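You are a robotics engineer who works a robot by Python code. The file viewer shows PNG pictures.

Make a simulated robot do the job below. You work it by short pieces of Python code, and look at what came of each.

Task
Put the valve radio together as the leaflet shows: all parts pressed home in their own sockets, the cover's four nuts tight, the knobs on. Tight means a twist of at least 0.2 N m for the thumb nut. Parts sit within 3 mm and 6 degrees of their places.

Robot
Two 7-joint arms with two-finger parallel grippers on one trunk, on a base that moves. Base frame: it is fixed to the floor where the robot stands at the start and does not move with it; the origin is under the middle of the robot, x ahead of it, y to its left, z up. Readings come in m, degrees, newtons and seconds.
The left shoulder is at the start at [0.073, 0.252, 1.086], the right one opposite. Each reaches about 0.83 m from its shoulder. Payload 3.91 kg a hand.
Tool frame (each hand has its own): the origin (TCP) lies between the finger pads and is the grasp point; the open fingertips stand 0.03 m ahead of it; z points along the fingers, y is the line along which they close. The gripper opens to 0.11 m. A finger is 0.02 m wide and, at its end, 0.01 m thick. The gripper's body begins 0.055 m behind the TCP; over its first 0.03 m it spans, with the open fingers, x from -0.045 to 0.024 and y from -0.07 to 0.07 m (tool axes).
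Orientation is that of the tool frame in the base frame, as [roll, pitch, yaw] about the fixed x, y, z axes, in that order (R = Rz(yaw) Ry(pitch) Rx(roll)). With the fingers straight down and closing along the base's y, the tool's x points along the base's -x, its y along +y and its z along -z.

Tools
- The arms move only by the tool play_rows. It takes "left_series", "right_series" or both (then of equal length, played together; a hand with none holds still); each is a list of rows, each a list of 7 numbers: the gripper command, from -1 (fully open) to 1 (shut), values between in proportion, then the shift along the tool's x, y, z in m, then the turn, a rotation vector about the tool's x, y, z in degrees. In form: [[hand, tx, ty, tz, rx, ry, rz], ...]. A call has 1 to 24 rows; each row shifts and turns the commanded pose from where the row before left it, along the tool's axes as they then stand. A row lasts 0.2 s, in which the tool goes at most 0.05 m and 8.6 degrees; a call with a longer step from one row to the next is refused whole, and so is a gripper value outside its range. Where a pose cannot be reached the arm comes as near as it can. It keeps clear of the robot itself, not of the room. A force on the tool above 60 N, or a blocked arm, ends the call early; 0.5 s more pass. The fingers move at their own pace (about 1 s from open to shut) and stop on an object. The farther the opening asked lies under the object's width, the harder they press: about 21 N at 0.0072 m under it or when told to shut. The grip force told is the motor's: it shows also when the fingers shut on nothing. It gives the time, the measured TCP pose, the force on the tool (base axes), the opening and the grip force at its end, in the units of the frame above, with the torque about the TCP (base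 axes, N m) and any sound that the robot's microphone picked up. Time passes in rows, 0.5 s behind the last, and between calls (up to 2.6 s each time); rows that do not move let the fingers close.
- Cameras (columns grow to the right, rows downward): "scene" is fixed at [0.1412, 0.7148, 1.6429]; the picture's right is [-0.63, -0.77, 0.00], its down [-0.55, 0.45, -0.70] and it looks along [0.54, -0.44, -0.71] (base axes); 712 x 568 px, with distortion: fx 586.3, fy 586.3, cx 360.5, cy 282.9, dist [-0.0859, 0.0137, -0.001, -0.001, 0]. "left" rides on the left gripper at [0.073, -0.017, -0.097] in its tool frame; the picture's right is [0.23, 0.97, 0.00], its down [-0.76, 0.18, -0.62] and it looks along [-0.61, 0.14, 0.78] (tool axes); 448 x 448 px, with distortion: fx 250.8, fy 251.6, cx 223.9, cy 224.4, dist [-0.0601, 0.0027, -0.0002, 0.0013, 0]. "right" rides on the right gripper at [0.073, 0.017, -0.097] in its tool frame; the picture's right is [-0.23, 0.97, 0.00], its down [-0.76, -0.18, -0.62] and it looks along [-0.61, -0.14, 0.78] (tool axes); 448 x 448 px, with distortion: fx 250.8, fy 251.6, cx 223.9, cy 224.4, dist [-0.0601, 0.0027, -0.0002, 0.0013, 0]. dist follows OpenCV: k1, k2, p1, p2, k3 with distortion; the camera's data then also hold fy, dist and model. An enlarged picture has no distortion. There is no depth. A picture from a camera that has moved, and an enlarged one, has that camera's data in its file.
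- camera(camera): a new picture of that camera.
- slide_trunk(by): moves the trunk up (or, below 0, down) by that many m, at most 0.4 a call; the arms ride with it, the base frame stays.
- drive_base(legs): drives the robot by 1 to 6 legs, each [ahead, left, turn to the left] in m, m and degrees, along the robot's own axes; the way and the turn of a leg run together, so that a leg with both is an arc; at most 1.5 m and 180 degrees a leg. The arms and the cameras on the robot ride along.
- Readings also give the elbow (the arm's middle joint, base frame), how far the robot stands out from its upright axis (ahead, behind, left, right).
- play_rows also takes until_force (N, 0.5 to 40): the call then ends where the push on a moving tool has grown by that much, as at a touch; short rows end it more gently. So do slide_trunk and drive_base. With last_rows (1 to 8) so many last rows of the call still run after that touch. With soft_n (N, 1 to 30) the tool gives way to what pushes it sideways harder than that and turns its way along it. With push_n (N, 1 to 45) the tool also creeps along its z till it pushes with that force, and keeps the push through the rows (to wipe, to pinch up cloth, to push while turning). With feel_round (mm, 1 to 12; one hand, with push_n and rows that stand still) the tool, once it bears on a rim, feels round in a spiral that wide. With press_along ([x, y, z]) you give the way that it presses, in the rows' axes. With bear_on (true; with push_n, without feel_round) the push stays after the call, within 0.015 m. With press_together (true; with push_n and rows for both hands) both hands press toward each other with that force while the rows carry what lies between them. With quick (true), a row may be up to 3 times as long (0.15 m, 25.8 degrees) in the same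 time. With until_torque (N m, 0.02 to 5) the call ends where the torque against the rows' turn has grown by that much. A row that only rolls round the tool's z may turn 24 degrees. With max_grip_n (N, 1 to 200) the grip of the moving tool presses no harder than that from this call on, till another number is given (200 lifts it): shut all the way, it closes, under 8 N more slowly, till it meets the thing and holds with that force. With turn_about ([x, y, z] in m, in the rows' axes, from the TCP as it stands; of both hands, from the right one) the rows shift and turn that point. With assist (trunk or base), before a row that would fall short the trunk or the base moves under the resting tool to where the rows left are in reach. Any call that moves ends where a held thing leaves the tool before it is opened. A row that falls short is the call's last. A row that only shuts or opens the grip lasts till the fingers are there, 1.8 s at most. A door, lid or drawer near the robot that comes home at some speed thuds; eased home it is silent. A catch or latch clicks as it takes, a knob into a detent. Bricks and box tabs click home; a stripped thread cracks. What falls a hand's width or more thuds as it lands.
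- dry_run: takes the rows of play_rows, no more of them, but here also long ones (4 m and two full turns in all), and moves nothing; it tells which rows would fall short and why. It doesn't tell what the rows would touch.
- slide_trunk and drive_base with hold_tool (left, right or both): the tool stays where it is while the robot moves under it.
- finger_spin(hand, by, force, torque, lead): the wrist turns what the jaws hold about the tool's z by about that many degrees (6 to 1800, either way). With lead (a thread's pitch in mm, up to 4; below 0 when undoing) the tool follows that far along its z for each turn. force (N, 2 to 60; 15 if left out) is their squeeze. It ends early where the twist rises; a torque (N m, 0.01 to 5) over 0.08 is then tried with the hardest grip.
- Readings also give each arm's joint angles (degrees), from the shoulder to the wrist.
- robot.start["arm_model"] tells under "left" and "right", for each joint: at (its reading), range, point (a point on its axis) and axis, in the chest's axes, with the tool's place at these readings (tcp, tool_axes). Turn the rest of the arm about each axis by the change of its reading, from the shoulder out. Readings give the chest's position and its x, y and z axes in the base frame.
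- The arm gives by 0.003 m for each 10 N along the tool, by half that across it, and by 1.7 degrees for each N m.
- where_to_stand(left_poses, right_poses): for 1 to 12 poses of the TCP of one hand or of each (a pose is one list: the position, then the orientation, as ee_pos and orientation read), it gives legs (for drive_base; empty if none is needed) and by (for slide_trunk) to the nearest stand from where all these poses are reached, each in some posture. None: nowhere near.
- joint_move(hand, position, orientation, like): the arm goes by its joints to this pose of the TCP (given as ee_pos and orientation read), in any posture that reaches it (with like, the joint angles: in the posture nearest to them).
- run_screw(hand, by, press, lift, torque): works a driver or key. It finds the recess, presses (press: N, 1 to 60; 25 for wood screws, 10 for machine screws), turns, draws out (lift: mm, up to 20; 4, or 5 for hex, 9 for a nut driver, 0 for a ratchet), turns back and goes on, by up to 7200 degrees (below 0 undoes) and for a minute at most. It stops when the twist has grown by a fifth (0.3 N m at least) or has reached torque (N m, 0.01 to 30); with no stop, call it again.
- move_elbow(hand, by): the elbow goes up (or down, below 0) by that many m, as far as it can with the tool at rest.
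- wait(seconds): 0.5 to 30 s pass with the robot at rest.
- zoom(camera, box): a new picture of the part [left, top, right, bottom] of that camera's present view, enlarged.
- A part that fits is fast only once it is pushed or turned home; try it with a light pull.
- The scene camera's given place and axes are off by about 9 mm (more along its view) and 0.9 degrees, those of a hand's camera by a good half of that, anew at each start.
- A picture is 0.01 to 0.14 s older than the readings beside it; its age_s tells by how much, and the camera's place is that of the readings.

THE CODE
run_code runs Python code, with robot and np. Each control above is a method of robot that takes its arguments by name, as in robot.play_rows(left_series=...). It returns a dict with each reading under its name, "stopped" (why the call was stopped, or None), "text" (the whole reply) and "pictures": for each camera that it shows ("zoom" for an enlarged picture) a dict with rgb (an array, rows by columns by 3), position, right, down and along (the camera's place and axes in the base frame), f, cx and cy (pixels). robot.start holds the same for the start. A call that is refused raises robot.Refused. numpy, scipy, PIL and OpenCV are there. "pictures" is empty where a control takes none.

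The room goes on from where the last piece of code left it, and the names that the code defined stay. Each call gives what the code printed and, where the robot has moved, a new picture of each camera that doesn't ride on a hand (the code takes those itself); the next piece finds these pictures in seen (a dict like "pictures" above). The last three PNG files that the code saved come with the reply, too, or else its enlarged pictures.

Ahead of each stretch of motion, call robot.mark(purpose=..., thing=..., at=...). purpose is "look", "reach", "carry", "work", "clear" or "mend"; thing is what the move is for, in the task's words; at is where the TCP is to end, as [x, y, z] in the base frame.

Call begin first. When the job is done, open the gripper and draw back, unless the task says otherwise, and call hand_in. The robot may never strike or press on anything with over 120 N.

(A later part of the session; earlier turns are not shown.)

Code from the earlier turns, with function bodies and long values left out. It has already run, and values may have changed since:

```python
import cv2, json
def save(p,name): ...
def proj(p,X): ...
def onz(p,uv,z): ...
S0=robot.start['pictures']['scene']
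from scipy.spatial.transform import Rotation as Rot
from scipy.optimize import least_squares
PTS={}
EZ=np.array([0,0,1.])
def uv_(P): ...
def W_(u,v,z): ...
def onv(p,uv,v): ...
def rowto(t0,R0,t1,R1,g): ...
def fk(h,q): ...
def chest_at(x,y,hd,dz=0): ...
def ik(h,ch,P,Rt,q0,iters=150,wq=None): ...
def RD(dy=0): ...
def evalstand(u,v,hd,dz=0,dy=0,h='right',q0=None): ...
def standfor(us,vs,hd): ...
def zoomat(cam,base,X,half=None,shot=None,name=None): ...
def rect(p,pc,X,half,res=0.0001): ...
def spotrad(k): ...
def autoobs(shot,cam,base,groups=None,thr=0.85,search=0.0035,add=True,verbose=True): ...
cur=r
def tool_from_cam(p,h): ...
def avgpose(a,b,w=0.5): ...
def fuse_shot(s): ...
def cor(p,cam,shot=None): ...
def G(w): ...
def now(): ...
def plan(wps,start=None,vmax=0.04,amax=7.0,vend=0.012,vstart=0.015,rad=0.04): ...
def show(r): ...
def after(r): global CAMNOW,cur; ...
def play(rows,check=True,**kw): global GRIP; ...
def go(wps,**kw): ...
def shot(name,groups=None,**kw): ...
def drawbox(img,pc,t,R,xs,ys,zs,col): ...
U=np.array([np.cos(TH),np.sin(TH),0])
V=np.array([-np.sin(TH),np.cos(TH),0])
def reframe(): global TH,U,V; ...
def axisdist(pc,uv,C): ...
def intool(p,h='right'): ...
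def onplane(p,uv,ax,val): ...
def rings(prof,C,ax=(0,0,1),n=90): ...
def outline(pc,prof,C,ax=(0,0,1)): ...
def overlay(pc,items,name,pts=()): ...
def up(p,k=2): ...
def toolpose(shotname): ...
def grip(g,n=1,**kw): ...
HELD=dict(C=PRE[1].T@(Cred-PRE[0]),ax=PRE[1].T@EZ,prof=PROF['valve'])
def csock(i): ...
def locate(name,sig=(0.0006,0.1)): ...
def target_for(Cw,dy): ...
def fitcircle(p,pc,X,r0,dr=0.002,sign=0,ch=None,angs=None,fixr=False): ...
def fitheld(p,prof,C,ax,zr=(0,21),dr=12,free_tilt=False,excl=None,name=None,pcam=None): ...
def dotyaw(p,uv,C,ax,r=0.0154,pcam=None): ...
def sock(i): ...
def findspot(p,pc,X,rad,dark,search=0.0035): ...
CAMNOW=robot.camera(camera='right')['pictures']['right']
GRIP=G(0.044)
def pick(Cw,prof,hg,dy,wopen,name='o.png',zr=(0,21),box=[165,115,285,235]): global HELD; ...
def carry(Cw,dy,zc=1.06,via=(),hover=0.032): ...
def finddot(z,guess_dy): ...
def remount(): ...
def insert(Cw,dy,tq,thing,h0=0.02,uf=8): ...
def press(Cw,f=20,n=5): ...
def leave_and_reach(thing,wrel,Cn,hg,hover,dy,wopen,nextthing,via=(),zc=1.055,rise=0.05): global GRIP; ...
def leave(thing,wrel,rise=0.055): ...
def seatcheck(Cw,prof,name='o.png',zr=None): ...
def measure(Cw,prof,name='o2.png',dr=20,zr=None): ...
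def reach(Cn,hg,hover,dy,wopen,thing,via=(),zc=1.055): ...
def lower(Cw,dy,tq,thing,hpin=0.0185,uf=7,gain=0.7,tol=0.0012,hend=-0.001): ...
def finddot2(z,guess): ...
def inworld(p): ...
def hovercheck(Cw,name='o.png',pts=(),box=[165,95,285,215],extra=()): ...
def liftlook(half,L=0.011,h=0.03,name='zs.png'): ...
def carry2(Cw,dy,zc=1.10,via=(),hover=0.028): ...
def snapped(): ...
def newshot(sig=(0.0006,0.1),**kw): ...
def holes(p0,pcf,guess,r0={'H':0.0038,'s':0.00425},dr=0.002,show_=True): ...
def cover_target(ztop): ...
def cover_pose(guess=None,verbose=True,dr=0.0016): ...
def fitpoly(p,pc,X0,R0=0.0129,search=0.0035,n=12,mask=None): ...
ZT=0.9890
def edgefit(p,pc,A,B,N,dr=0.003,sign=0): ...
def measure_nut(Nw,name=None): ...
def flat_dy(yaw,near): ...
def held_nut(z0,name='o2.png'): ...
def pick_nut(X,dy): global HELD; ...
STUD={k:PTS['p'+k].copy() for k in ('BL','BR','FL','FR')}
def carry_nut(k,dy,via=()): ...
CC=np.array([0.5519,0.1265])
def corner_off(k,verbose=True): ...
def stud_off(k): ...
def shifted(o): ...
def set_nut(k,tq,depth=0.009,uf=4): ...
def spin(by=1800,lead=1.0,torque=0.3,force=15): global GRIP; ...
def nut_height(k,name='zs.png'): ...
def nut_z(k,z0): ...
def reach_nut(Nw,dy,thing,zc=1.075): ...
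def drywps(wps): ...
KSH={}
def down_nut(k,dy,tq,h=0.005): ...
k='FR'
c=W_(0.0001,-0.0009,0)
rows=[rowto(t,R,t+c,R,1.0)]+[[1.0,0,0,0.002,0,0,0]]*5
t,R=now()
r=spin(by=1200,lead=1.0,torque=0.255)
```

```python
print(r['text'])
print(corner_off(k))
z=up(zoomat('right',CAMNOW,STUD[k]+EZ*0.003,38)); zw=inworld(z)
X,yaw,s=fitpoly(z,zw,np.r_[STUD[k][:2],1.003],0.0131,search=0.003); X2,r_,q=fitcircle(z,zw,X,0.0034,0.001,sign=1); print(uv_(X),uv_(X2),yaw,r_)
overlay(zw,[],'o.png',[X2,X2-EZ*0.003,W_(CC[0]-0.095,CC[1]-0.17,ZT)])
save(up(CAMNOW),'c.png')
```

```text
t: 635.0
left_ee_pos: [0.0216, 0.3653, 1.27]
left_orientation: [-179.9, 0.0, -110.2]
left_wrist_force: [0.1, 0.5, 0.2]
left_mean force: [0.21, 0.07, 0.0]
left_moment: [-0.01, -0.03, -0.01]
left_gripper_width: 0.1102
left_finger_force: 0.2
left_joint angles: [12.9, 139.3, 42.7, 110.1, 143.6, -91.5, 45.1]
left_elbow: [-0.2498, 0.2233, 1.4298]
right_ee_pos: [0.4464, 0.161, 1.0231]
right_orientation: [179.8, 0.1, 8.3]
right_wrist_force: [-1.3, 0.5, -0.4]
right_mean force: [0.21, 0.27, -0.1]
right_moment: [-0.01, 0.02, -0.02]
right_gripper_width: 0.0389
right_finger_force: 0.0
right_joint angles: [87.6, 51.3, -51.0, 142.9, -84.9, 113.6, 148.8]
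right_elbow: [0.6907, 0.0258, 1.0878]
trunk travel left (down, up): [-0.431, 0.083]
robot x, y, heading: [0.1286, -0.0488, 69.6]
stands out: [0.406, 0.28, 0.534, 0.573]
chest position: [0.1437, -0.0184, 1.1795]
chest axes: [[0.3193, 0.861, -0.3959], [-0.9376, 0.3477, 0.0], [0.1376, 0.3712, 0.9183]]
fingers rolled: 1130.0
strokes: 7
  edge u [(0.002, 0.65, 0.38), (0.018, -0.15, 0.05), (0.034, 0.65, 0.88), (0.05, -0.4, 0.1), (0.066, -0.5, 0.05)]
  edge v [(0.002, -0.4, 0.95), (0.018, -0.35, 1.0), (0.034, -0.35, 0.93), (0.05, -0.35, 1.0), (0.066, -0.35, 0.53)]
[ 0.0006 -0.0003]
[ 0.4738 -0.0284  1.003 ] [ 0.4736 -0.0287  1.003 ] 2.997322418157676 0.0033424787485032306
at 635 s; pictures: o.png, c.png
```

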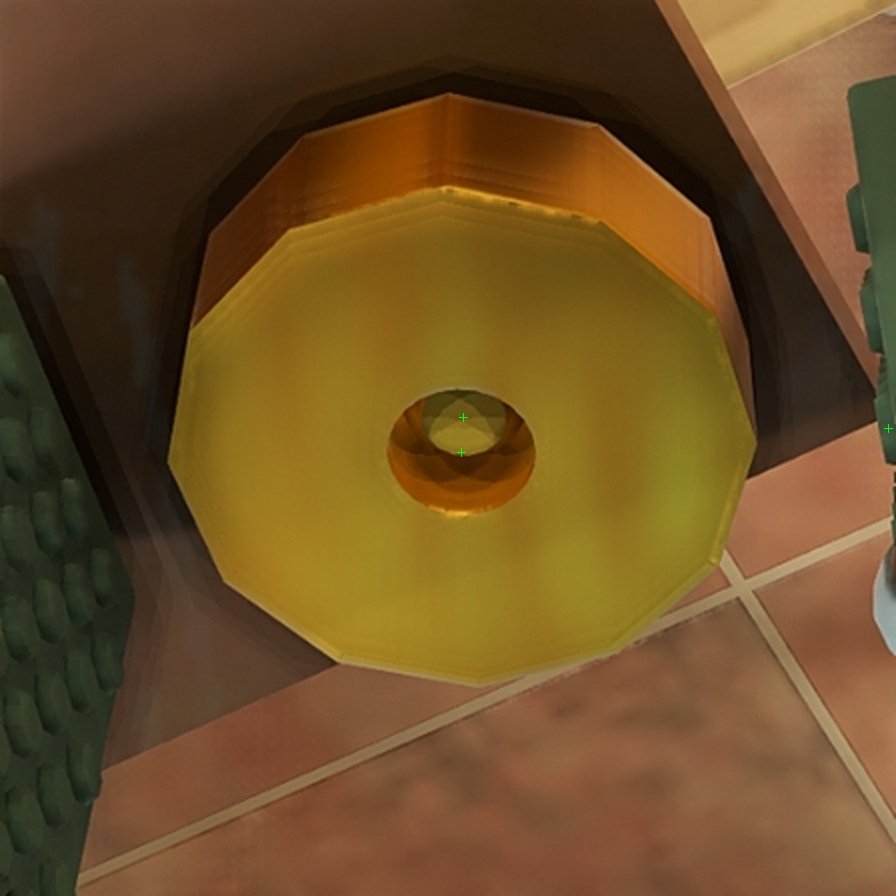

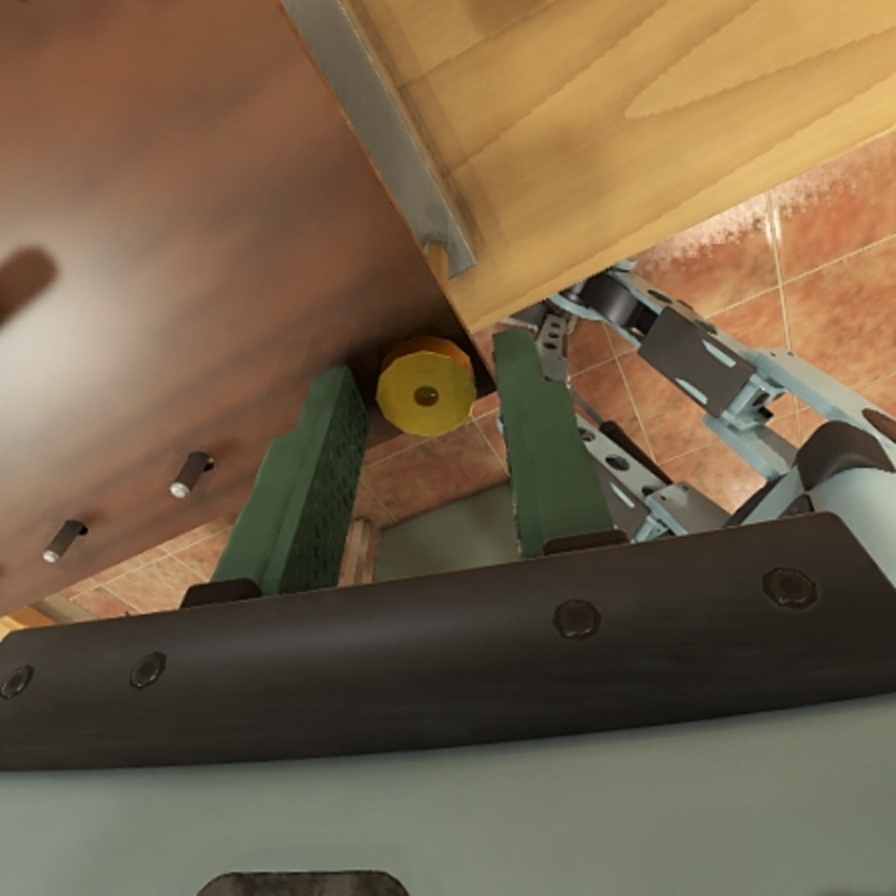

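```python
t,R=now(); dy=flat_dy(3.0,198); print(dy)
tp=np.r_[STUD[k][:2],t[2]]
robot.mark(purpose='work',thing='thumb nut',at=[float(x) for x in tp])
rows=plan([(tp,RD(dy),GRIP)],vmax=0.03,vstart=0.03,vend=0.02)+[[1,0,0,0,0,0,0]]
play(rows)
Xa,yaw_a=measure_nut(np.r_[STUD[k][:2],1.003])
m0=np.array(cur['right_moment']); print(m0)
r=play([[1,0,0,0,0,0,1.5]]*20,check=False,until_torque=0.24)
print(r['text'][r['text'].find('right_ee_pos'):][:330])
Xb,yaw_b=measure_nut(np.r_[STUD[k][:2],1.003],'o.png')
```

```text
198.0
t 637.1 stopped None | uvz [ 0.4742 -0.0277  1.0243] tilt u,v,yaw [  -0.24   -0.06 -162.2 ] | F [-0.   0.7  0.6] M [-0.07 -0.03  0.06] | w 0.0247 f 21.3 | q [100.1, 56.0, -64.2, 142.9, -82.8, 104.7, 114.7] elb [ 0.65 -0.27  1.13]
   >> right joints allow a turn about the tool's z of: [50.0, -280.0]
nut [ 0.4733 -0.0273  1.003 ] moved [0.2 0.5 0. ] vertices at 3.6 2.09
[-0.05 -0.05  0.06]
t 639.0 stopped stopped in row 4 (right hand): the torque grew by the amount asked; the commanded pose is now the measured one | uvz [ 0.474  -0.0276  1.0244] tilt u,v,yaw [   0.1     0.07 -166.99] | F [ 0.4  0.  -0.4] M [-0.01  0.04 -0.05] | w 0.0246 f 20.1 | q [100.1, 56.0, -64.3, 143.0, -82.9, 104.7, 119.7] elb [ 0.65 -0.27  1.13]
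   >> right joints allow a turn about the tool's z of: [50.0, -290.0] / stopped in row 4 (right hand): the torque grew by the amount asked; the commanded pose is now the measured one
right_ee_pos: [0.4457, 0.1619, 1.0235]
right_orientation: [-180.0, -0.1, 36.3]
right_wrist_force: [0.4, 0.2, -0.4]
right_moment: [-0.02, 0.03, -0.05]
right_gripper_width: 0.0246
right_finger_force: 20.1
right_joint angles: [100.1, 56.0, -64.3, 143.0, -82.9, 104.7, 119.7]
right_elbow: [0.7019, 0.0128, 1.1304]
right joints allow a
nut [ 0.4734 -0.0271  1.003 ] moved [0.3 0.8 0. ] vertices at 26.7 2.02
at 639 s; pictures: scene, o.png
```

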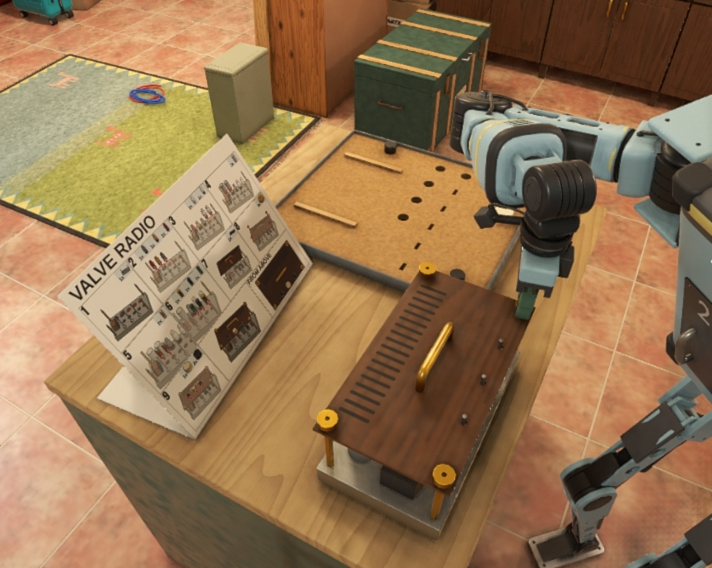

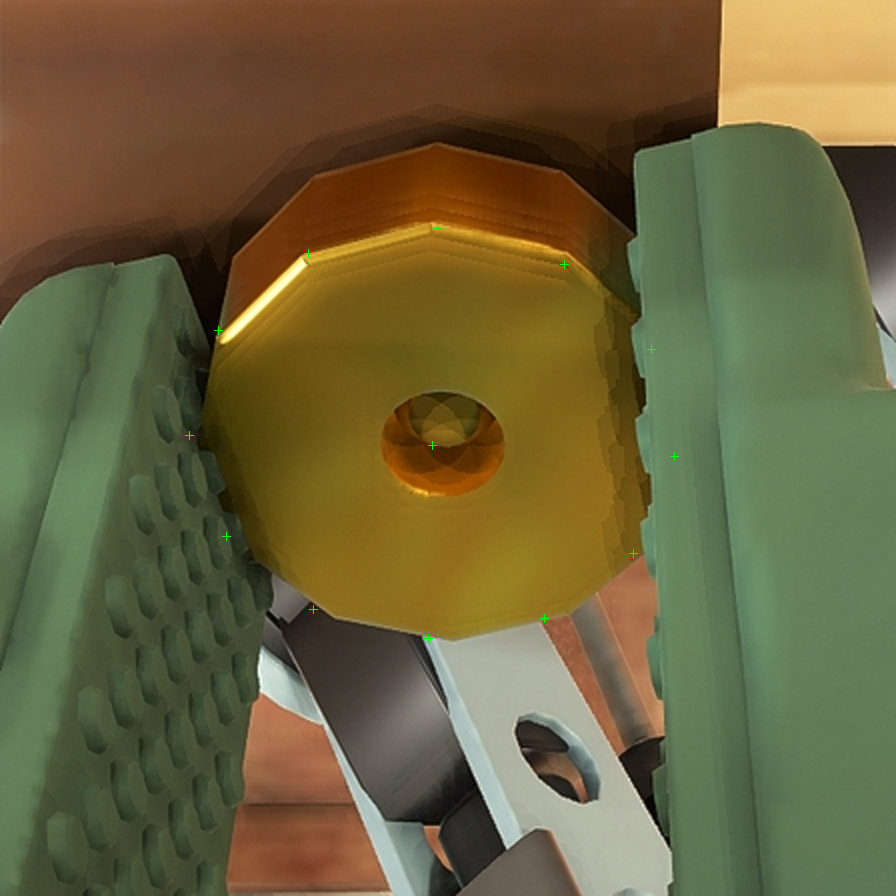

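```python
r=spin(by=40,lead=1.0,torque=0.255,force=21)
Xb,yaw_b=measure_nut(np.r_[STUD[k][:2],1.003],'o.png')
nut_z(k,1.003)
```

```text
t 648.4 stopped the twist at the wrist rose to the torque asked for | uvz [ 0.474  -0.0279  1.0235] tilt u,v,yaw [   0.07   -0.05 -172.85] | F [ 0.   0.  -0.5] M [ 0.03  0.01 -0.02] | w 0.0388 f 0.0 | q [99.7, 55.9, -63.9, 143.1, -82.9, 104.9, 125.4] elb [ 0.65 -0.26  1.13]
   >> fingers rolled: 1.0 / strokes: 2 / stopped: the twist at the wrist rose to the torque asked for
nut [ 0.4735 -0.0282  1.003 ] moved [ 0.4 -0.4  0. ] vertices at 22.7 2.44
scene: nut top z 1.0035 sideways -0.4 vertices 22.8 1.15
hand:  (0.0, 1.0019) 22.7 stud in tool [-0.0009 -0.0002  0.0236]
at 648 s; pictures: scene, o.png
```

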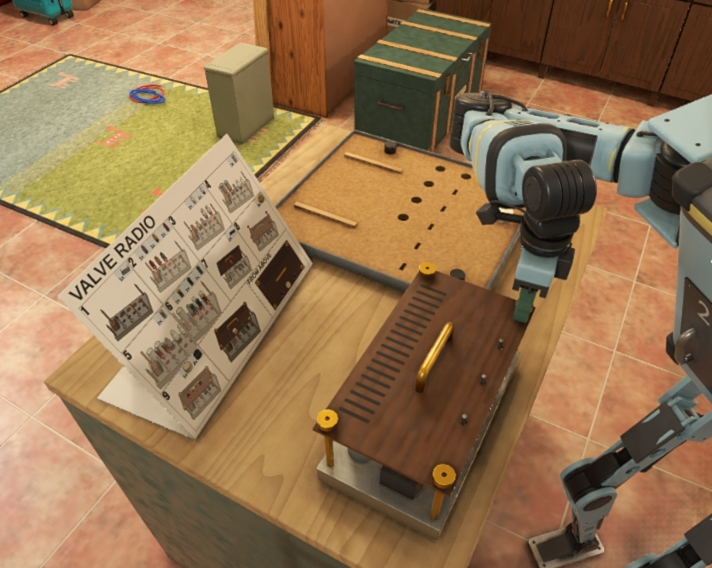

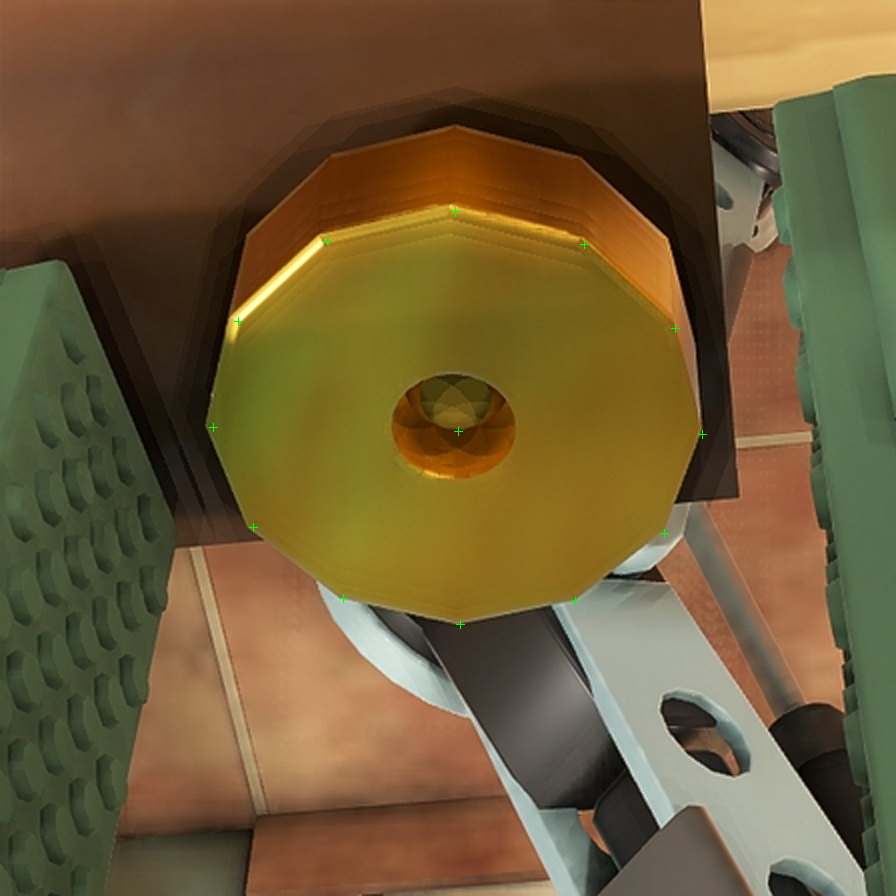

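```python
for n_ in ('TknobA','Tcream','TknobB'): print(n_,uv_(PTS[n_]))
```

```text
TknobA [ 0.6195 -0.1636  0.8782]
Tcream [ 0.6028 -0.3874  0.8805]
TknobB [ 0.926  -0.4979  0.8786]
at 648 s; pictures: none, as the robot has not moved
```

```python
def ring(c,z,r,yaw,n=16):
    a=np.radians(yaw+360/n*np.arange(n)); return W_(c[0],c[1],z)+r*(np.cos(a)[:,None]*U+np.sin(a)[:,None]*V)
obs={'cream1':dict(ch=[(372,209),(474,216),(575,268),(657,351),(709,453),(717,552),(215,422),(226,325),(279,248),(637,693)],bot=[(447,175),(545,182),(631,226),(708,301),(752,399),(759,489)],top=[(371,244),(467,250),(559,292),(232,437),(243,347)]),
'cream2':dict(ch=[(345,229),(462,236),(574,287),(669,373),(725,470),(742,569),(724,645),(668,706),(204,440),(206,346),(258,268)],bot=[(455,178),(556,183),(651,227),(733,305),(786,402),(797,489)],top=[(350,264),(453,271),(558,317),(695,487),(709,574),(222,452),(225,371),(266,301)]),
'cream3':dict(ch=[(533,2),(647,88),(720,203),(753,337),(626,648),(536,677),(436,663),(341,608),(260,513),(207,388),(194,257),(224,124),(301,27)],top=[(413,17),(522,35),(313,59),(214,273),(525,653)])}
def res(x,obs,keys):
    out=[]
    for i,kk in enumerate(keys):
        pc=KSH[kk][1]; c=x[:2]+x[8+2*i:10+2*i]
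        for nm,(z,r_) in dict(ch=(x[4],x[3]),bot=(x[5],x[3]),top=(x[6],x[7])).items():
            if nm not in obs[kk]: continue
            q=proj(pc,ring(c,z,r_,x[2]*1000))
            for o in obs[kk][nm]:
                d=q-np.array(o); out+=list(d[np.argmin((d**2).sum(1))]/3)
    return np.r_[out,x[8:]/0.0005,(x[5]-0.8597)/0.0007]
keys=list(obs); best=None
for y0 in (0,6,12,18):
    r_=least_squares(res,np.r_[0.6028,-0.3874,y0/1000,0.018,0.878,0.8597,0.88,0.0165,np.zeros(6)],args=(obs,keys),loss='soft_l1',x_scale=0.001)
    if best is None or r_.cost<best.cost: best=r_
print(best.cost,best.x.round(5)); xc=best.x
z,zw=KSH['cream2']; c=xc[:2]+xc[10:12]
overlay(zw,[],'k1.png',list(ring(c,xc[4],xc[3],xc[2]*1000))+list(ring(c,xc[5],xc[3],xc[2]*1000))+list(ring(c,xc[6],xc[7],xc[2]*1000)))
obsA={'A1':dict(bot=[(424,303),(468,302),(518,316),(555,344),(582,380),(592,415),(386,316)],ch=[(379,380),(425,382),(340,396),(315,426),(309,463),(553,490),(547,528),(523,554)],top=[(384,404),(425,407),(321,470),(531,493),(526,529),(470,565),(504,552)])}
best=None
for y0 in (0,6,12,18):
    r_=least_squares(res,np.r_[0.6195,-0.1636,y0/1000,0.014,0.877,0.8597,0.879,0.012,np.zeros(2)],args=(obsA,['A1']),loss='soft_l1',x_scale=0.001)
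    if best is None or r_.cost<best.cost: best=r_
print(best.cost,best.x.round(5)); xa=best.x; z,zw=KSH['A1']; c=xa[:2]+xa[8:10]
overlay(zw,[],'k2.png',list(ring(c,xa[4],xa[3],xa[2]*1000))+list(ring(c,xa[5],xa[3],xa[2]*1000))+list(ring(c,xa[6],xa[7],xa[2]*1000)))
p=up(zoomat('scene',S0,PTS['TknobB']-EZ*0.008,24)); KSH['B0']=(p,cor(p,'scene')); save(p,'k3.png')
```

```text
23.88211298145081 [ 0.6041 -0.3879 -0.004   0.0199  0.877   0.8596  0.8787  0.018  -0.0003  0.0004 -0.     -0.0006  0.0003  0.0001]
6.6777053820494965 [ 0.6182 -0.1624  0.0123  0.0149  0.8771  0.8597  0.8789  0.0126 -0.     -0.    ]
at 648 s; pictures: k1.png, k2.png, k3.png
```

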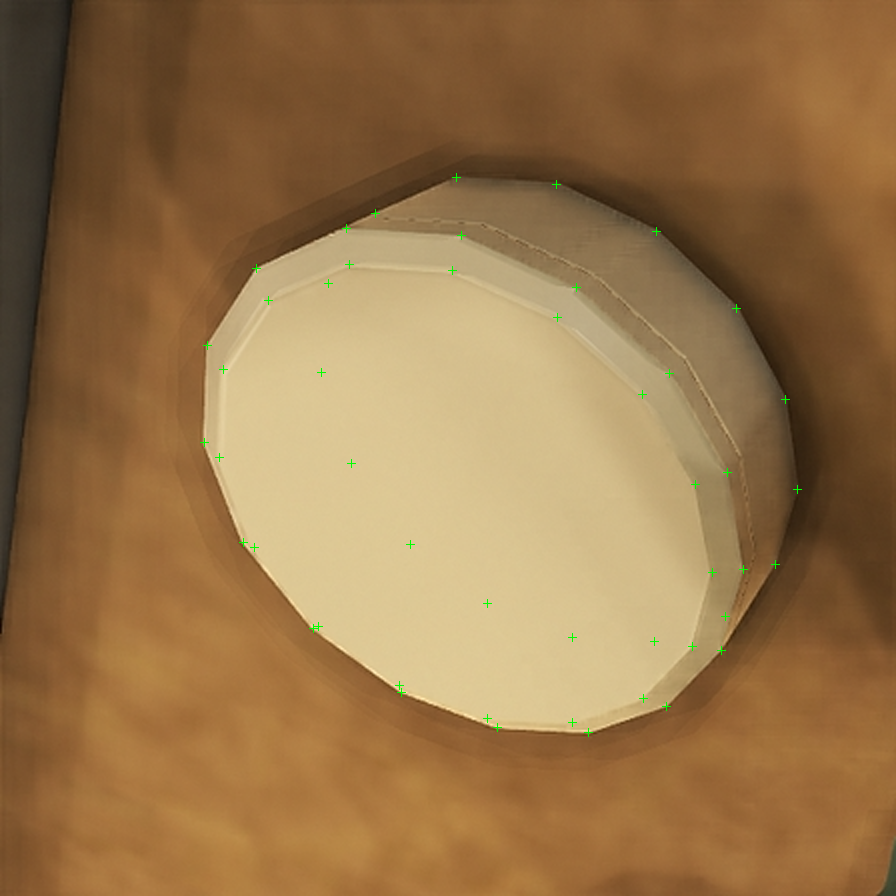

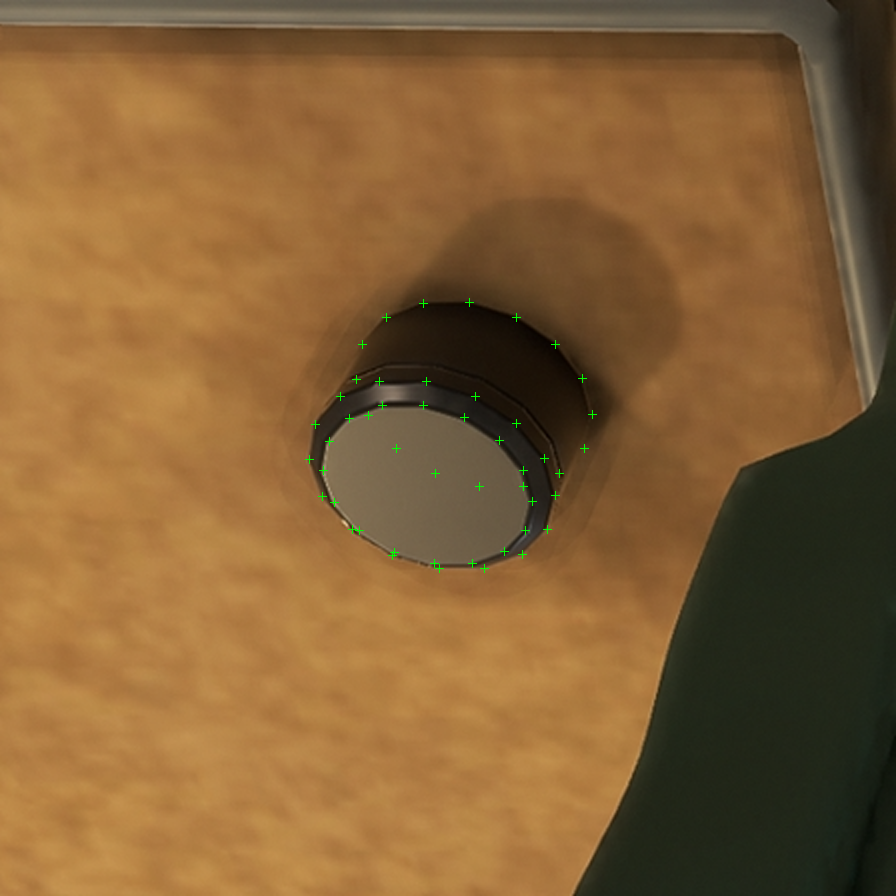

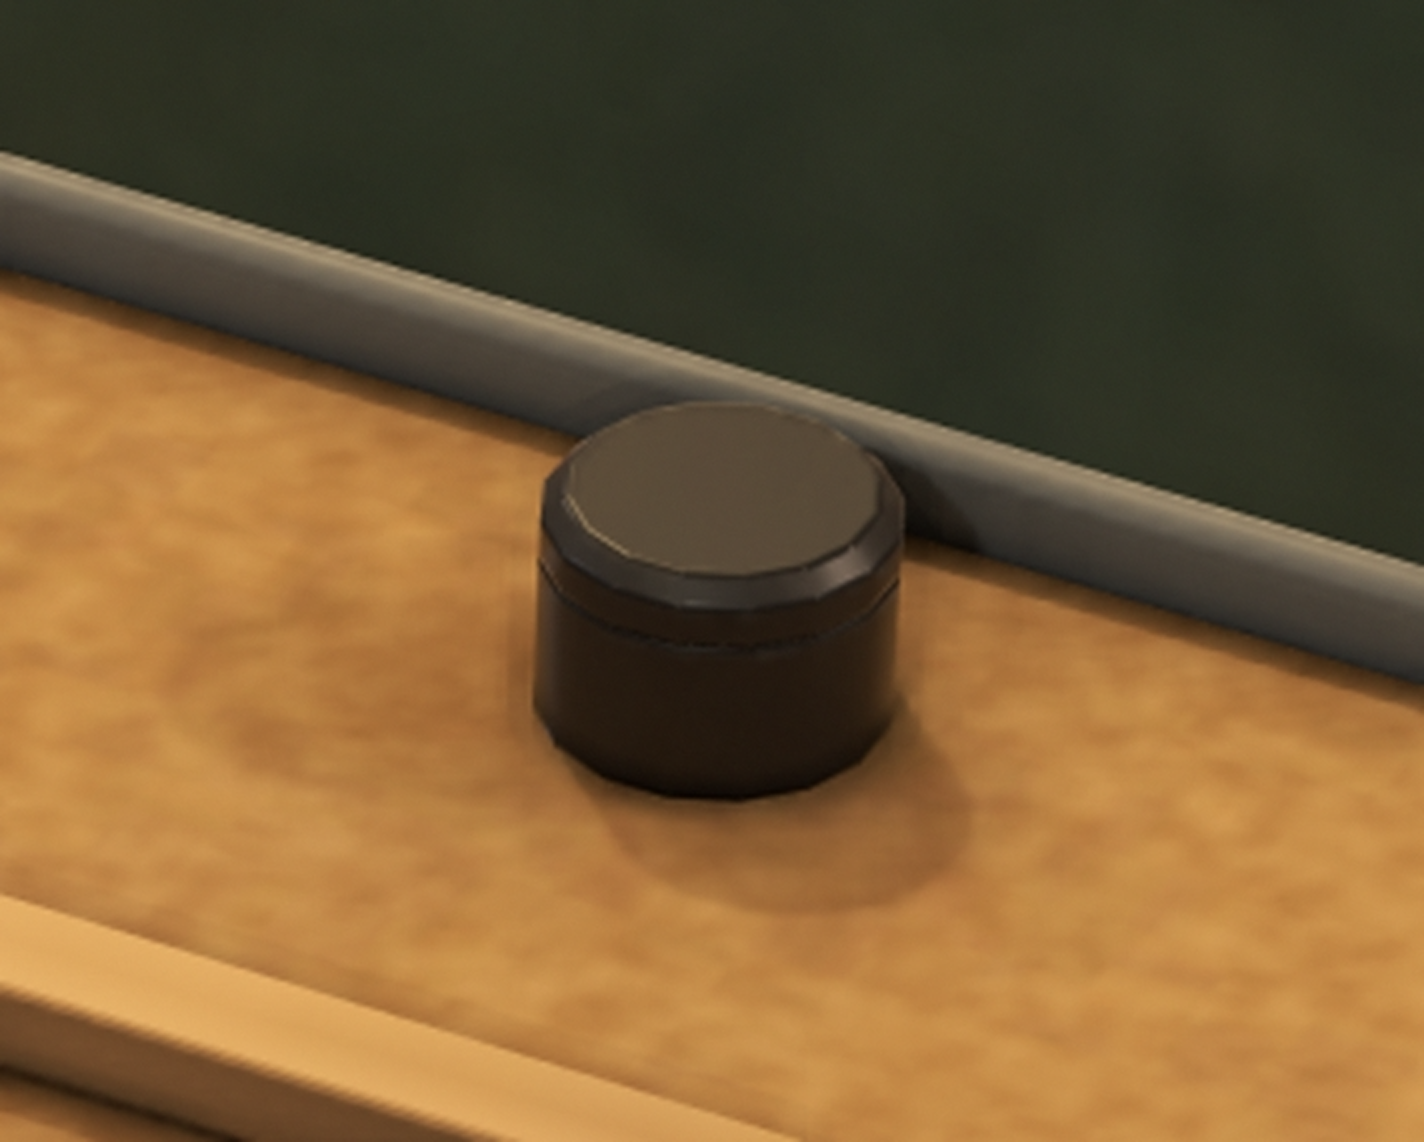

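```python
p,pc=KSH['B0']
obsB={'B0':dict(bot=[(533,712),(556,745),(607,780),(672,797),(738,800),(800,789),(855,757),(891,716)],ch=[(543,522),(565,562),(613,592),(680,608),(750,612),(812,597),(868,567),(903,522)],top=[(584,534),(632,562),(690,575),(750,574),(810,562),(857,540),(880,503),(566,497)])}
best=None
for y0 in (0,6,12,18):
    r_=least_squares(res,np.r_[0.926,-0.498,y0/1000,0.015,0.877,0.8597,0.879,0.0126,np.zeros(2)],args=(obsB,['B0']),loss='soft_l1',x_scale=0.001)
    if best is None or r_.cost<best.cost: best=r_
print(best.cost,best.x.round(5)); xb=best.x; c=xb[:2]
overlay(pc,[],'k2.png',list(ring(c,xb[4],xb[3],xb[2]*1000))+list(ring(c,xb[5],xb[3],xb[2]*1000))+list(ring(c,xb[6],xb[7],xb[2]*1000)))
for q in [(0,268),(570,442),(905,537),(1423,685)]: print('rim foot',uv_(onz(pc,q,0.8597)))
vr=uv_(onz(pc,(570,442),0.8597))[1]
for q in [(0,200),(0,170),(0,152),(1423,612),(1423,585),(1423,566)]: print(q,uv_(onv(pc,q,vr)),uv_(onv(pc,q,vr-0.004)))
```

```text
21.917831169673143 [ 0.9266 -0.4983  0.0143  0.0148  0.8775  0.8597  0.8797  0.0132  0.     -0.    ]
rim foot [[ 1.0084 -0.5276  0.8597]]
rim foot [[ 0.954  -0.5269  0.8597]]
rim foot [[ 0.9231 -0.5275  0.8597]]
rim foot [[ 0.8762 -0.5283  0.8597]]
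Traceback (most recent call last):
  File "code133", line 10, in <module>
    vr=uv_(onz(pc,(570,442),0.8597))[1]
       ~~~~~~~~~~~~~~~~~~~~~~~~~~~~~^^^
IndexError: index 1 is out of bounds for axis 0 with size 1
at 648 s; pictures: k2.png
```

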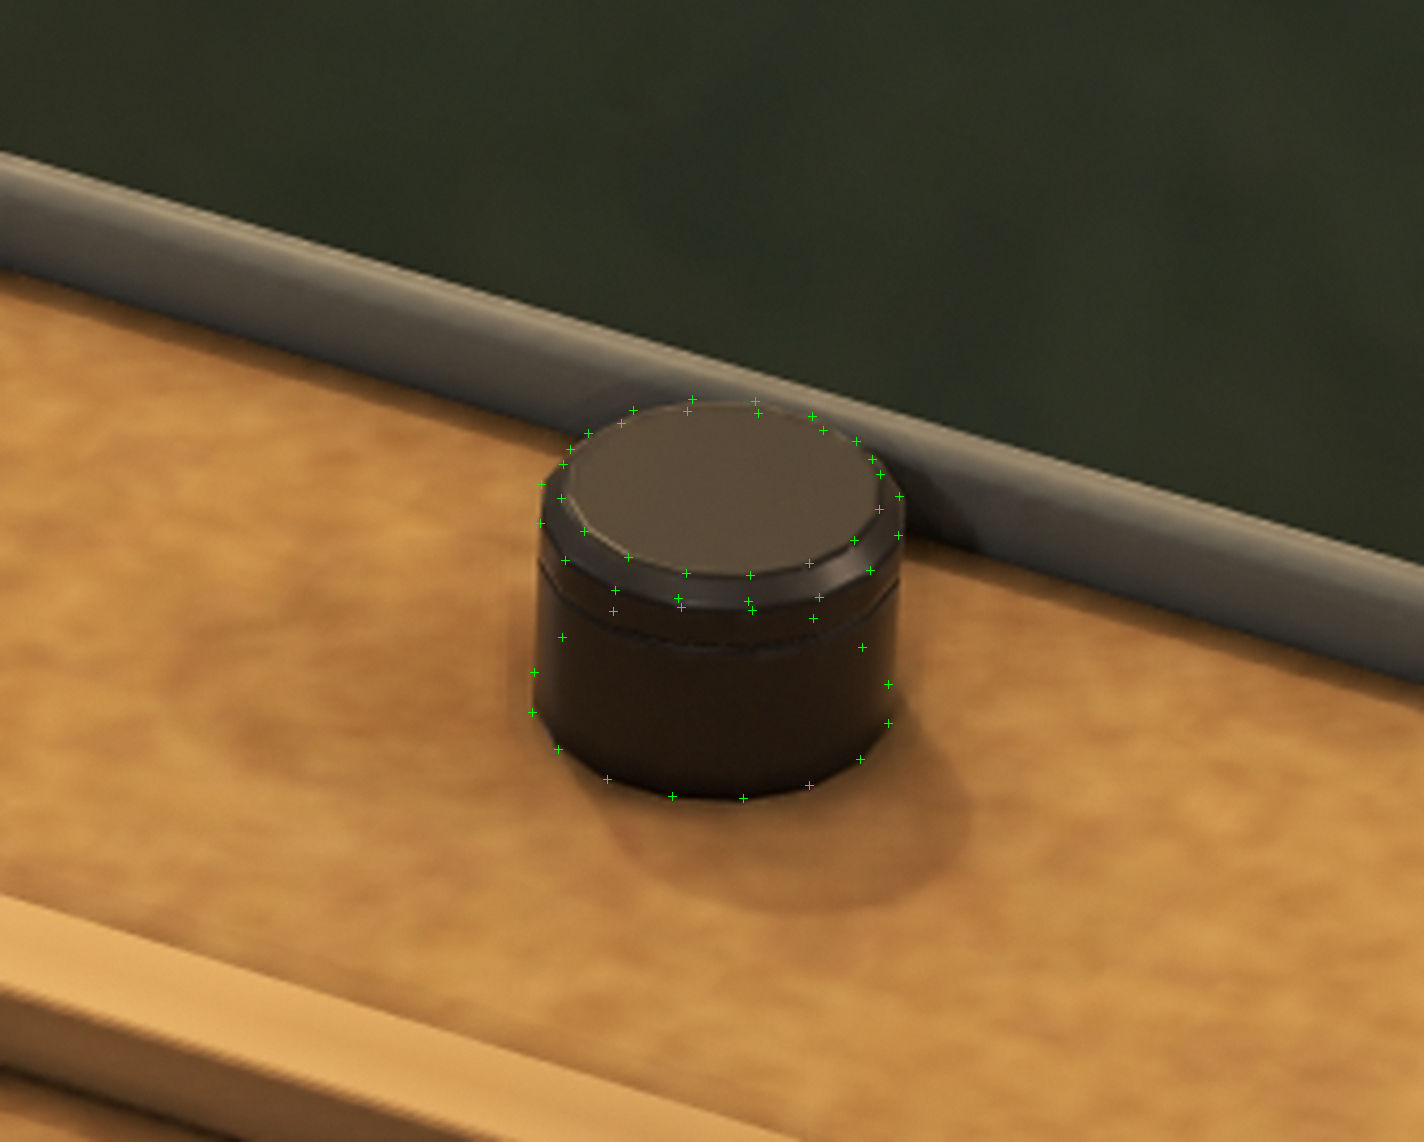

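```python
from scipy.optimize import minimize
ZK=0.8597
KN={'A':dict(C=W_(0.6182,-0.1624,ZK),yaw=12.3,R=0.015,Rt=0.0126,name='black knob'),
    'cream':dict(C=W_(0.6041,-0.3879,ZK),yaw=-4.0,R=0.020,Rt=0.018,name='cream knob'),
    'B':dict(C=W_(0.9266,-0.4983,ZK),yaw=14.3,R=0.015,Rt=0.0126,name='black knob')}
HK=0.0192; HC=0.0174
def fitknob(p,pc,C0,kn,yaw0,search=0.003,closing=None,dyaw=6,name=None):
    g=cv2.GaussianBlur(np.sqrt(p['rgb'].astype(np.float32)+5),(0,0),1.6)
    gx=cv2.Sobel(g,cv2.CV_32F,1,0); gy=cv2.Sobel(g,cv2.CV_32F,0,1); c0=uv_(C0); cam=uv_(np.array(pc['position']))
    s=np.linspace(0.12,0.88,6)[None,:,None]; caz=np.arctan2(cam[1]-c0[1],cam[0]-c0[0]); dist=np.hypot(*(cam-c0)[:2])
    def score(du,dv,yaw):
        tot=[]; am=np.radians(yaw+11.25+22.5*np.arange(16)); am0=np.radians(yaw0+11.25+22.5*np.arange(16))
        free=np.ones(16,bool) if closing is None else np.abs(np.cos(am0-np.radians(closing)))<0.75
        for z,r_,m in ((HC,kn['R'],free),(HK,kn['Rt'],free),(0,kn['R'],free&(dist*np.cos(am0-caz)>kn['R']*1.6))):
            if not m.any(): continue
            q=proj(pc,ring(c0[:2]+[du,dv],c0[2]+z,r_,yaw)); a=q[m]; b=np.roll(q,-1,0)[m]
            P=(a[:,None]+(b-a)[:,None]*s).astype(np.float32); n=(b-a)[:,::-1]*[1,-1]; n/=np.linalg.norm(n,axis=1)[:,None]
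            ex=cv2.remap(gx,P[...,0],P[...,1],cv2.INTER_LINEAR); ey=cv2.remap(gy,P[...,0],P[...,1],cv2.INTER_LINEAR)
            tot.append(np.sqrt(np.linalg.norm(ex*n[:,0,None,None]+ey*n[:,1,None,None],axis=2)).ravel())
        return np.concatenate(tot).mean()
    gr=np.arange(-search,search+1e-9,0.0003)
    best=max((score(a,b,y),a,b,y) for a in gr for b in gr for y in yaw0+np.arange(-dyaw,dyaw+0.1,3.0))
    x0=np.array([best[1]*1e3,best[2]*1e3,best[3]/10])
    r=minimize(lambda x:-score(x[0]*1e-3,x[1]*1e-3,x[2]*10),x0,method='Nelder-Mead',options=dict(initial_simplex=x0+np.vstack([np.zeros(3),np.eye(3)*0.15])))
    C=C0+r.x[0]*1e-3*U+r.x[1]*1e-3*V; yaw=r.x[2]*10; c=uv_(C)
    if name: overlay(pc,[],name,list(ring(c,c[2]+HC,kn['R'],yaw))+list(ring(c,c[2]+HK,kn['Rt'],yaw))+list(ring(c,c[2],kn['R'],yaw)))
    return C,yaw,-r.fun
def measure_knob(kn,name='o.png',closing=None,search=0.0036):
    z=up(zoomat('right',CAMNOW,kn['C']+EZ*0.012,42 if kn['R']<0.016 and closing is None else 58)); C,yaw,s=fitknob(z,inworld(z),kn['C'],kn,kn['yaw'],search=search,closing=closing,name=name)
    print('knob',uv_(C),'moved',(uv_(C-kn['C'])*1000).round(1),'vertices',round(yaw,1),round(s,2)); kn['C']=C; kn['yaw']=yaw
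def kflat(yaw,near):
    d=yaw+11.25-90; return d+22.5*np.round((near-d)/22.5)
HG=0.0355   # TCP above the knob's foot
def reach_knob(kn,dy,via,zc=1.07,wop=None):
    t,R=now(); wop=wop or 2*kn['R']+0.016
    robot.mark(purpose='reach',thing=kn['name'],at=[float(x) for x in kn['C']+EZ*HG])
    n=len(via); wps=[(t+EZ*0.022,R,GRIP,0.003)]
    for i,(u,v,z) in enumerate(via): wps.append((W_(u,v,z),avgpose((t,R),(t,RD(dy)),i/max(n-1,1))[1],G(wop),0.07))
    wps+=[(kn['C']+EZ*(HG+0.04),RD(dy),G(wop))]
    rows=plan(wps,vmax=0.049,vstart=0.012)
    tt,RR=t.copy(),R.copy(); out=[]
    for r_ in rows:
        tt=tt+RR@np.array(r_[1:4]); RR=RR@Rot.from_rotvec(np.radians(r_[4:])).as_matrix(); out.append(uv_(tt).round(3))
    print(np.array(out)); return rows
kn=KN['A']; dy=kflat(kn['yaw'],-175); print(dy)
rows=reach_knob(kn,dy,[(0.49,-0.03,1.065),(0.59,-0.10,1.06),(0.618,-0.162,1.0)])
print(robot.dry_run(right_series=rows[:24])['text'])
```

```text
-178.95
[[ 0.474 -0.028  1.035]
 [ 0.481 -0.029  1.054]
 [ 0.508 -0.043  1.063]
 [ 0.543 -0.067  1.062]
 [ 0.579 -0.097  1.054]
 [ 0.603 -0.129  1.032]
 [ 0.615 -0.154  0.999]
 [ 0.618 -0.162  0.969]
 [ 0.618 -0.162  0.947]
 [ 0.618 -0.162  0.935]]
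every row is in reach
at 648 s; pictures: scene
```

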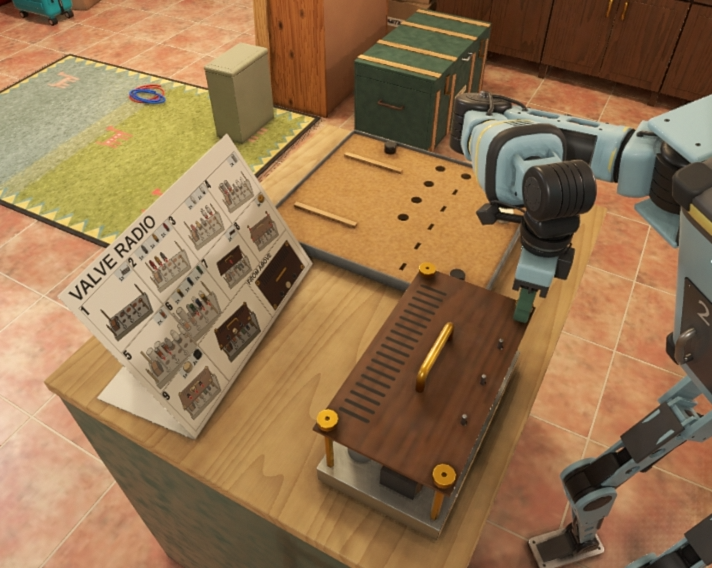

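```python
play(rows); aim=kn['C'].copy()
measure_knob(kn); dy=kflat(kn['yaw'],dy); print(dy)
save(up(CAMNOW),'c.png')
```

```text
t 650.9 stopped None | uvz [ 0.6183 -0.1628  0.9365] tilt u,v,yaw [  -0.28    0.32 -178.98] | F [-0.6 -0.2  0.6] M [ 0.02  0.02 -0.04] | w 0.0458 f 0.1 | q [88.9, 95.0, -75.3, 133.6, -95.1, 81.3, 84.5] elb [ 0.57 -0.46  1.17]
   >> right joints allow a turn about the tool's z of: [80.0, -250.0]
knob [ 0.6203 -0.1633  0.8597] moved [ 2.1 -0.9  0. ] vertices 12.6 1.85
-178.64246681849704
at 651 s; pictures: scene, o.png, c.png
```

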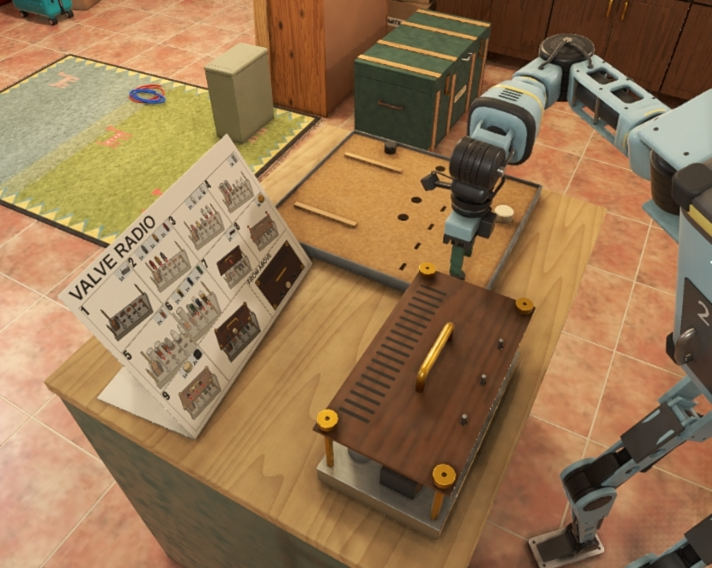

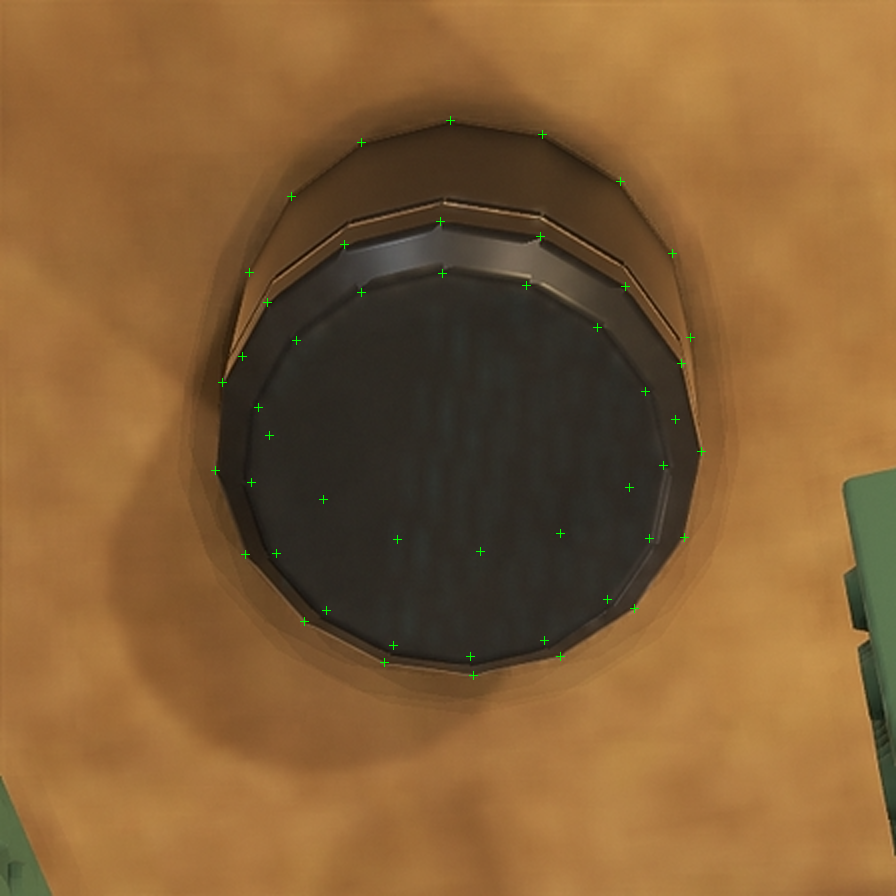

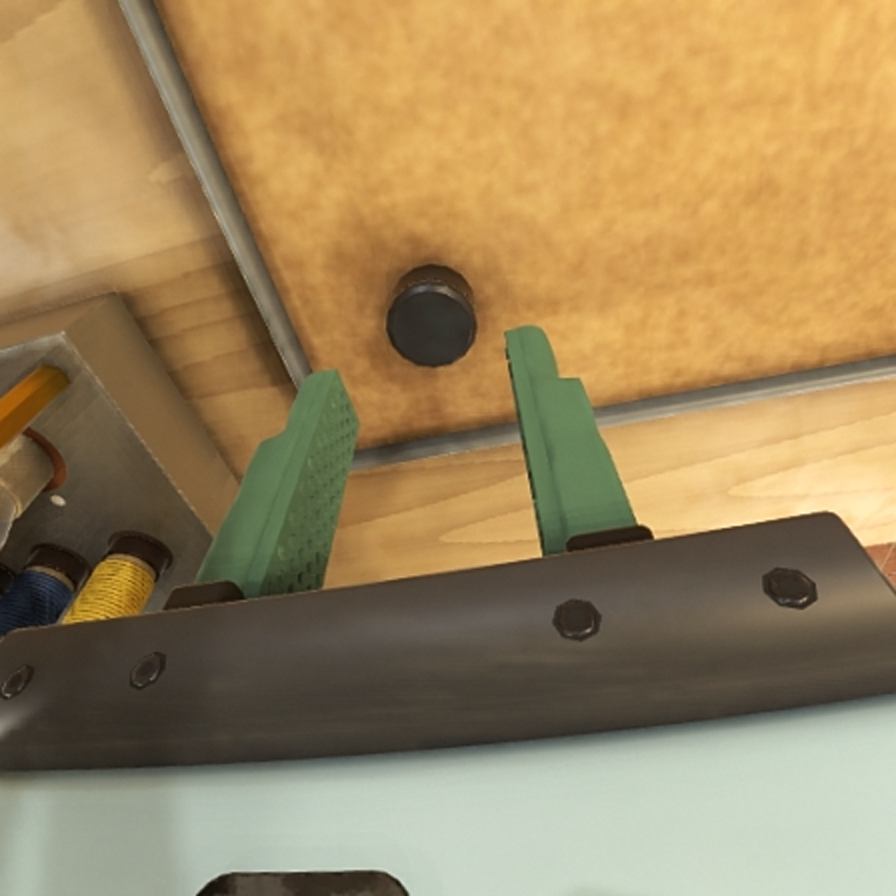

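```python
cw=inworld(up(CAMNOW)); rimv=uv_(onz(cw,(258,262),ZK))[0]; print('rim foot',rimv, 'gap to centre',rimv[1]-uv_(kn['C'])[1])
assert rimv[1]-uv_(kn['C'])[1]>0.036
def pick_knob(kn,dy,aim,wop=None):
    global HELD
    t,R=now(); e=np.r_[(t-aim)[:2],0]; X=kn['C']+0.4*e; wop=wop or 2*kn['R']+0.012
    rows=plan([(X+EZ*(HG+0.02),RD(dy),G(wop+0.002),0.008),(X+EZ*HG,RD(dy),G(wop))],vmax=0.018,vstart=0.012,vend=0.003)
    rows+=[[rows[-1][0],0,0,0,0,0,0],[1,0,0,0,0,0,0]]
    play(rows); t,R=now(); measure_knob(kn,'o2.png',closing=dy+90,search=0.0027)
    HELD=dict(C=R.T@(kn['C']-t),ax=R.T@EZ,yaw=kn['yaw']-dy); print(HELD)
pick_knob(kn,dy,aim)
```

```text
rim foot [ 0.6978 -0.1314  0.8597] gap to centre 0.03186304148546901
Traceback (most recent call last):
  File "code136", line 2, in <module>
    assert rimv[1]-uv_(kn['C'])[1]>0.036
           ^^^^^^^^^^^^^^^^^^^^^^^^^^^^^
AssertionError
at 651 s; pictures: none, as the robot has not moved
```

```python
z=up(zoomat('right',CAMNOW,W_(0.635,-0.131,0.864),40)); zw=inworld(z)
overlay(zw,[],'o.png',[W_(u,v,zz) for u in (0.63,0.645,0.66) for v,zz in ((-0.1314,ZK),(-0.1314,ZK+0.009))])
print(uv_(np.array(zw['position'])))
z2,zw2=KSH['A1']
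for q in [(803,50),(862,410),(100,27),(700,33)]: print('foot',uv_(onz(zw2,q,ZK)))
p,pc=KSH['B0']
for q in [(0,200),(0,170),(0,152),(1423,612),(1423,585),(1423,566)]: print(q,uv_(onv(pc,q,-0.5277)),uv_(onv(pc,q,-0.5317)),uv_(onv(pc,q,-0.5357)))
```

```text
[ 0.6885 -0.1849  1.0287]
foot [[ 0.567  -0.1119  0.8597]]
foot [[ 0.6197 -0.1123  0.8597]]
foot [[ 0.5652 -0.1946  0.8597]]
foot [[ 0.5649 -0.1238  0.8597]]
(0, 200) [ 0.7178 -0.8834  0.8661] [ 0.7181 -0.8879  0.8634] [ 0.7185 -0.8924  0.8606]
(0, 170) [ 0.7178 -0.8834  0.869 ] [ 0.7182 -0.8879  0.8663] [ 0.7185 -0.8924  0.8635]
(0, 152) [ 0.7178 -0.8834  0.8707] [ 0.7182 -0.8879  0.868 ] [ 0.7185 -0.8924  0.8652]
(1423, 612) [ 0.5965 -0.8312  0.8669] [ 0.5964 -0.8355  0.8641] [ 0.5963 -0.8398  0.8614]
(1423, 585) [ 0.5967 -0.8313  0.8694] [ 0.5966 -0.8356  0.8666] [ 0.5965 -0.8399  0.8639]
(1423, 566) [ 0.5968 -0.8313  0.8711] [ 0.5967 -0.8356  0.8684] [ 0.5966 -0.84    0.8656]
at 651 s; pictures: o.png
```

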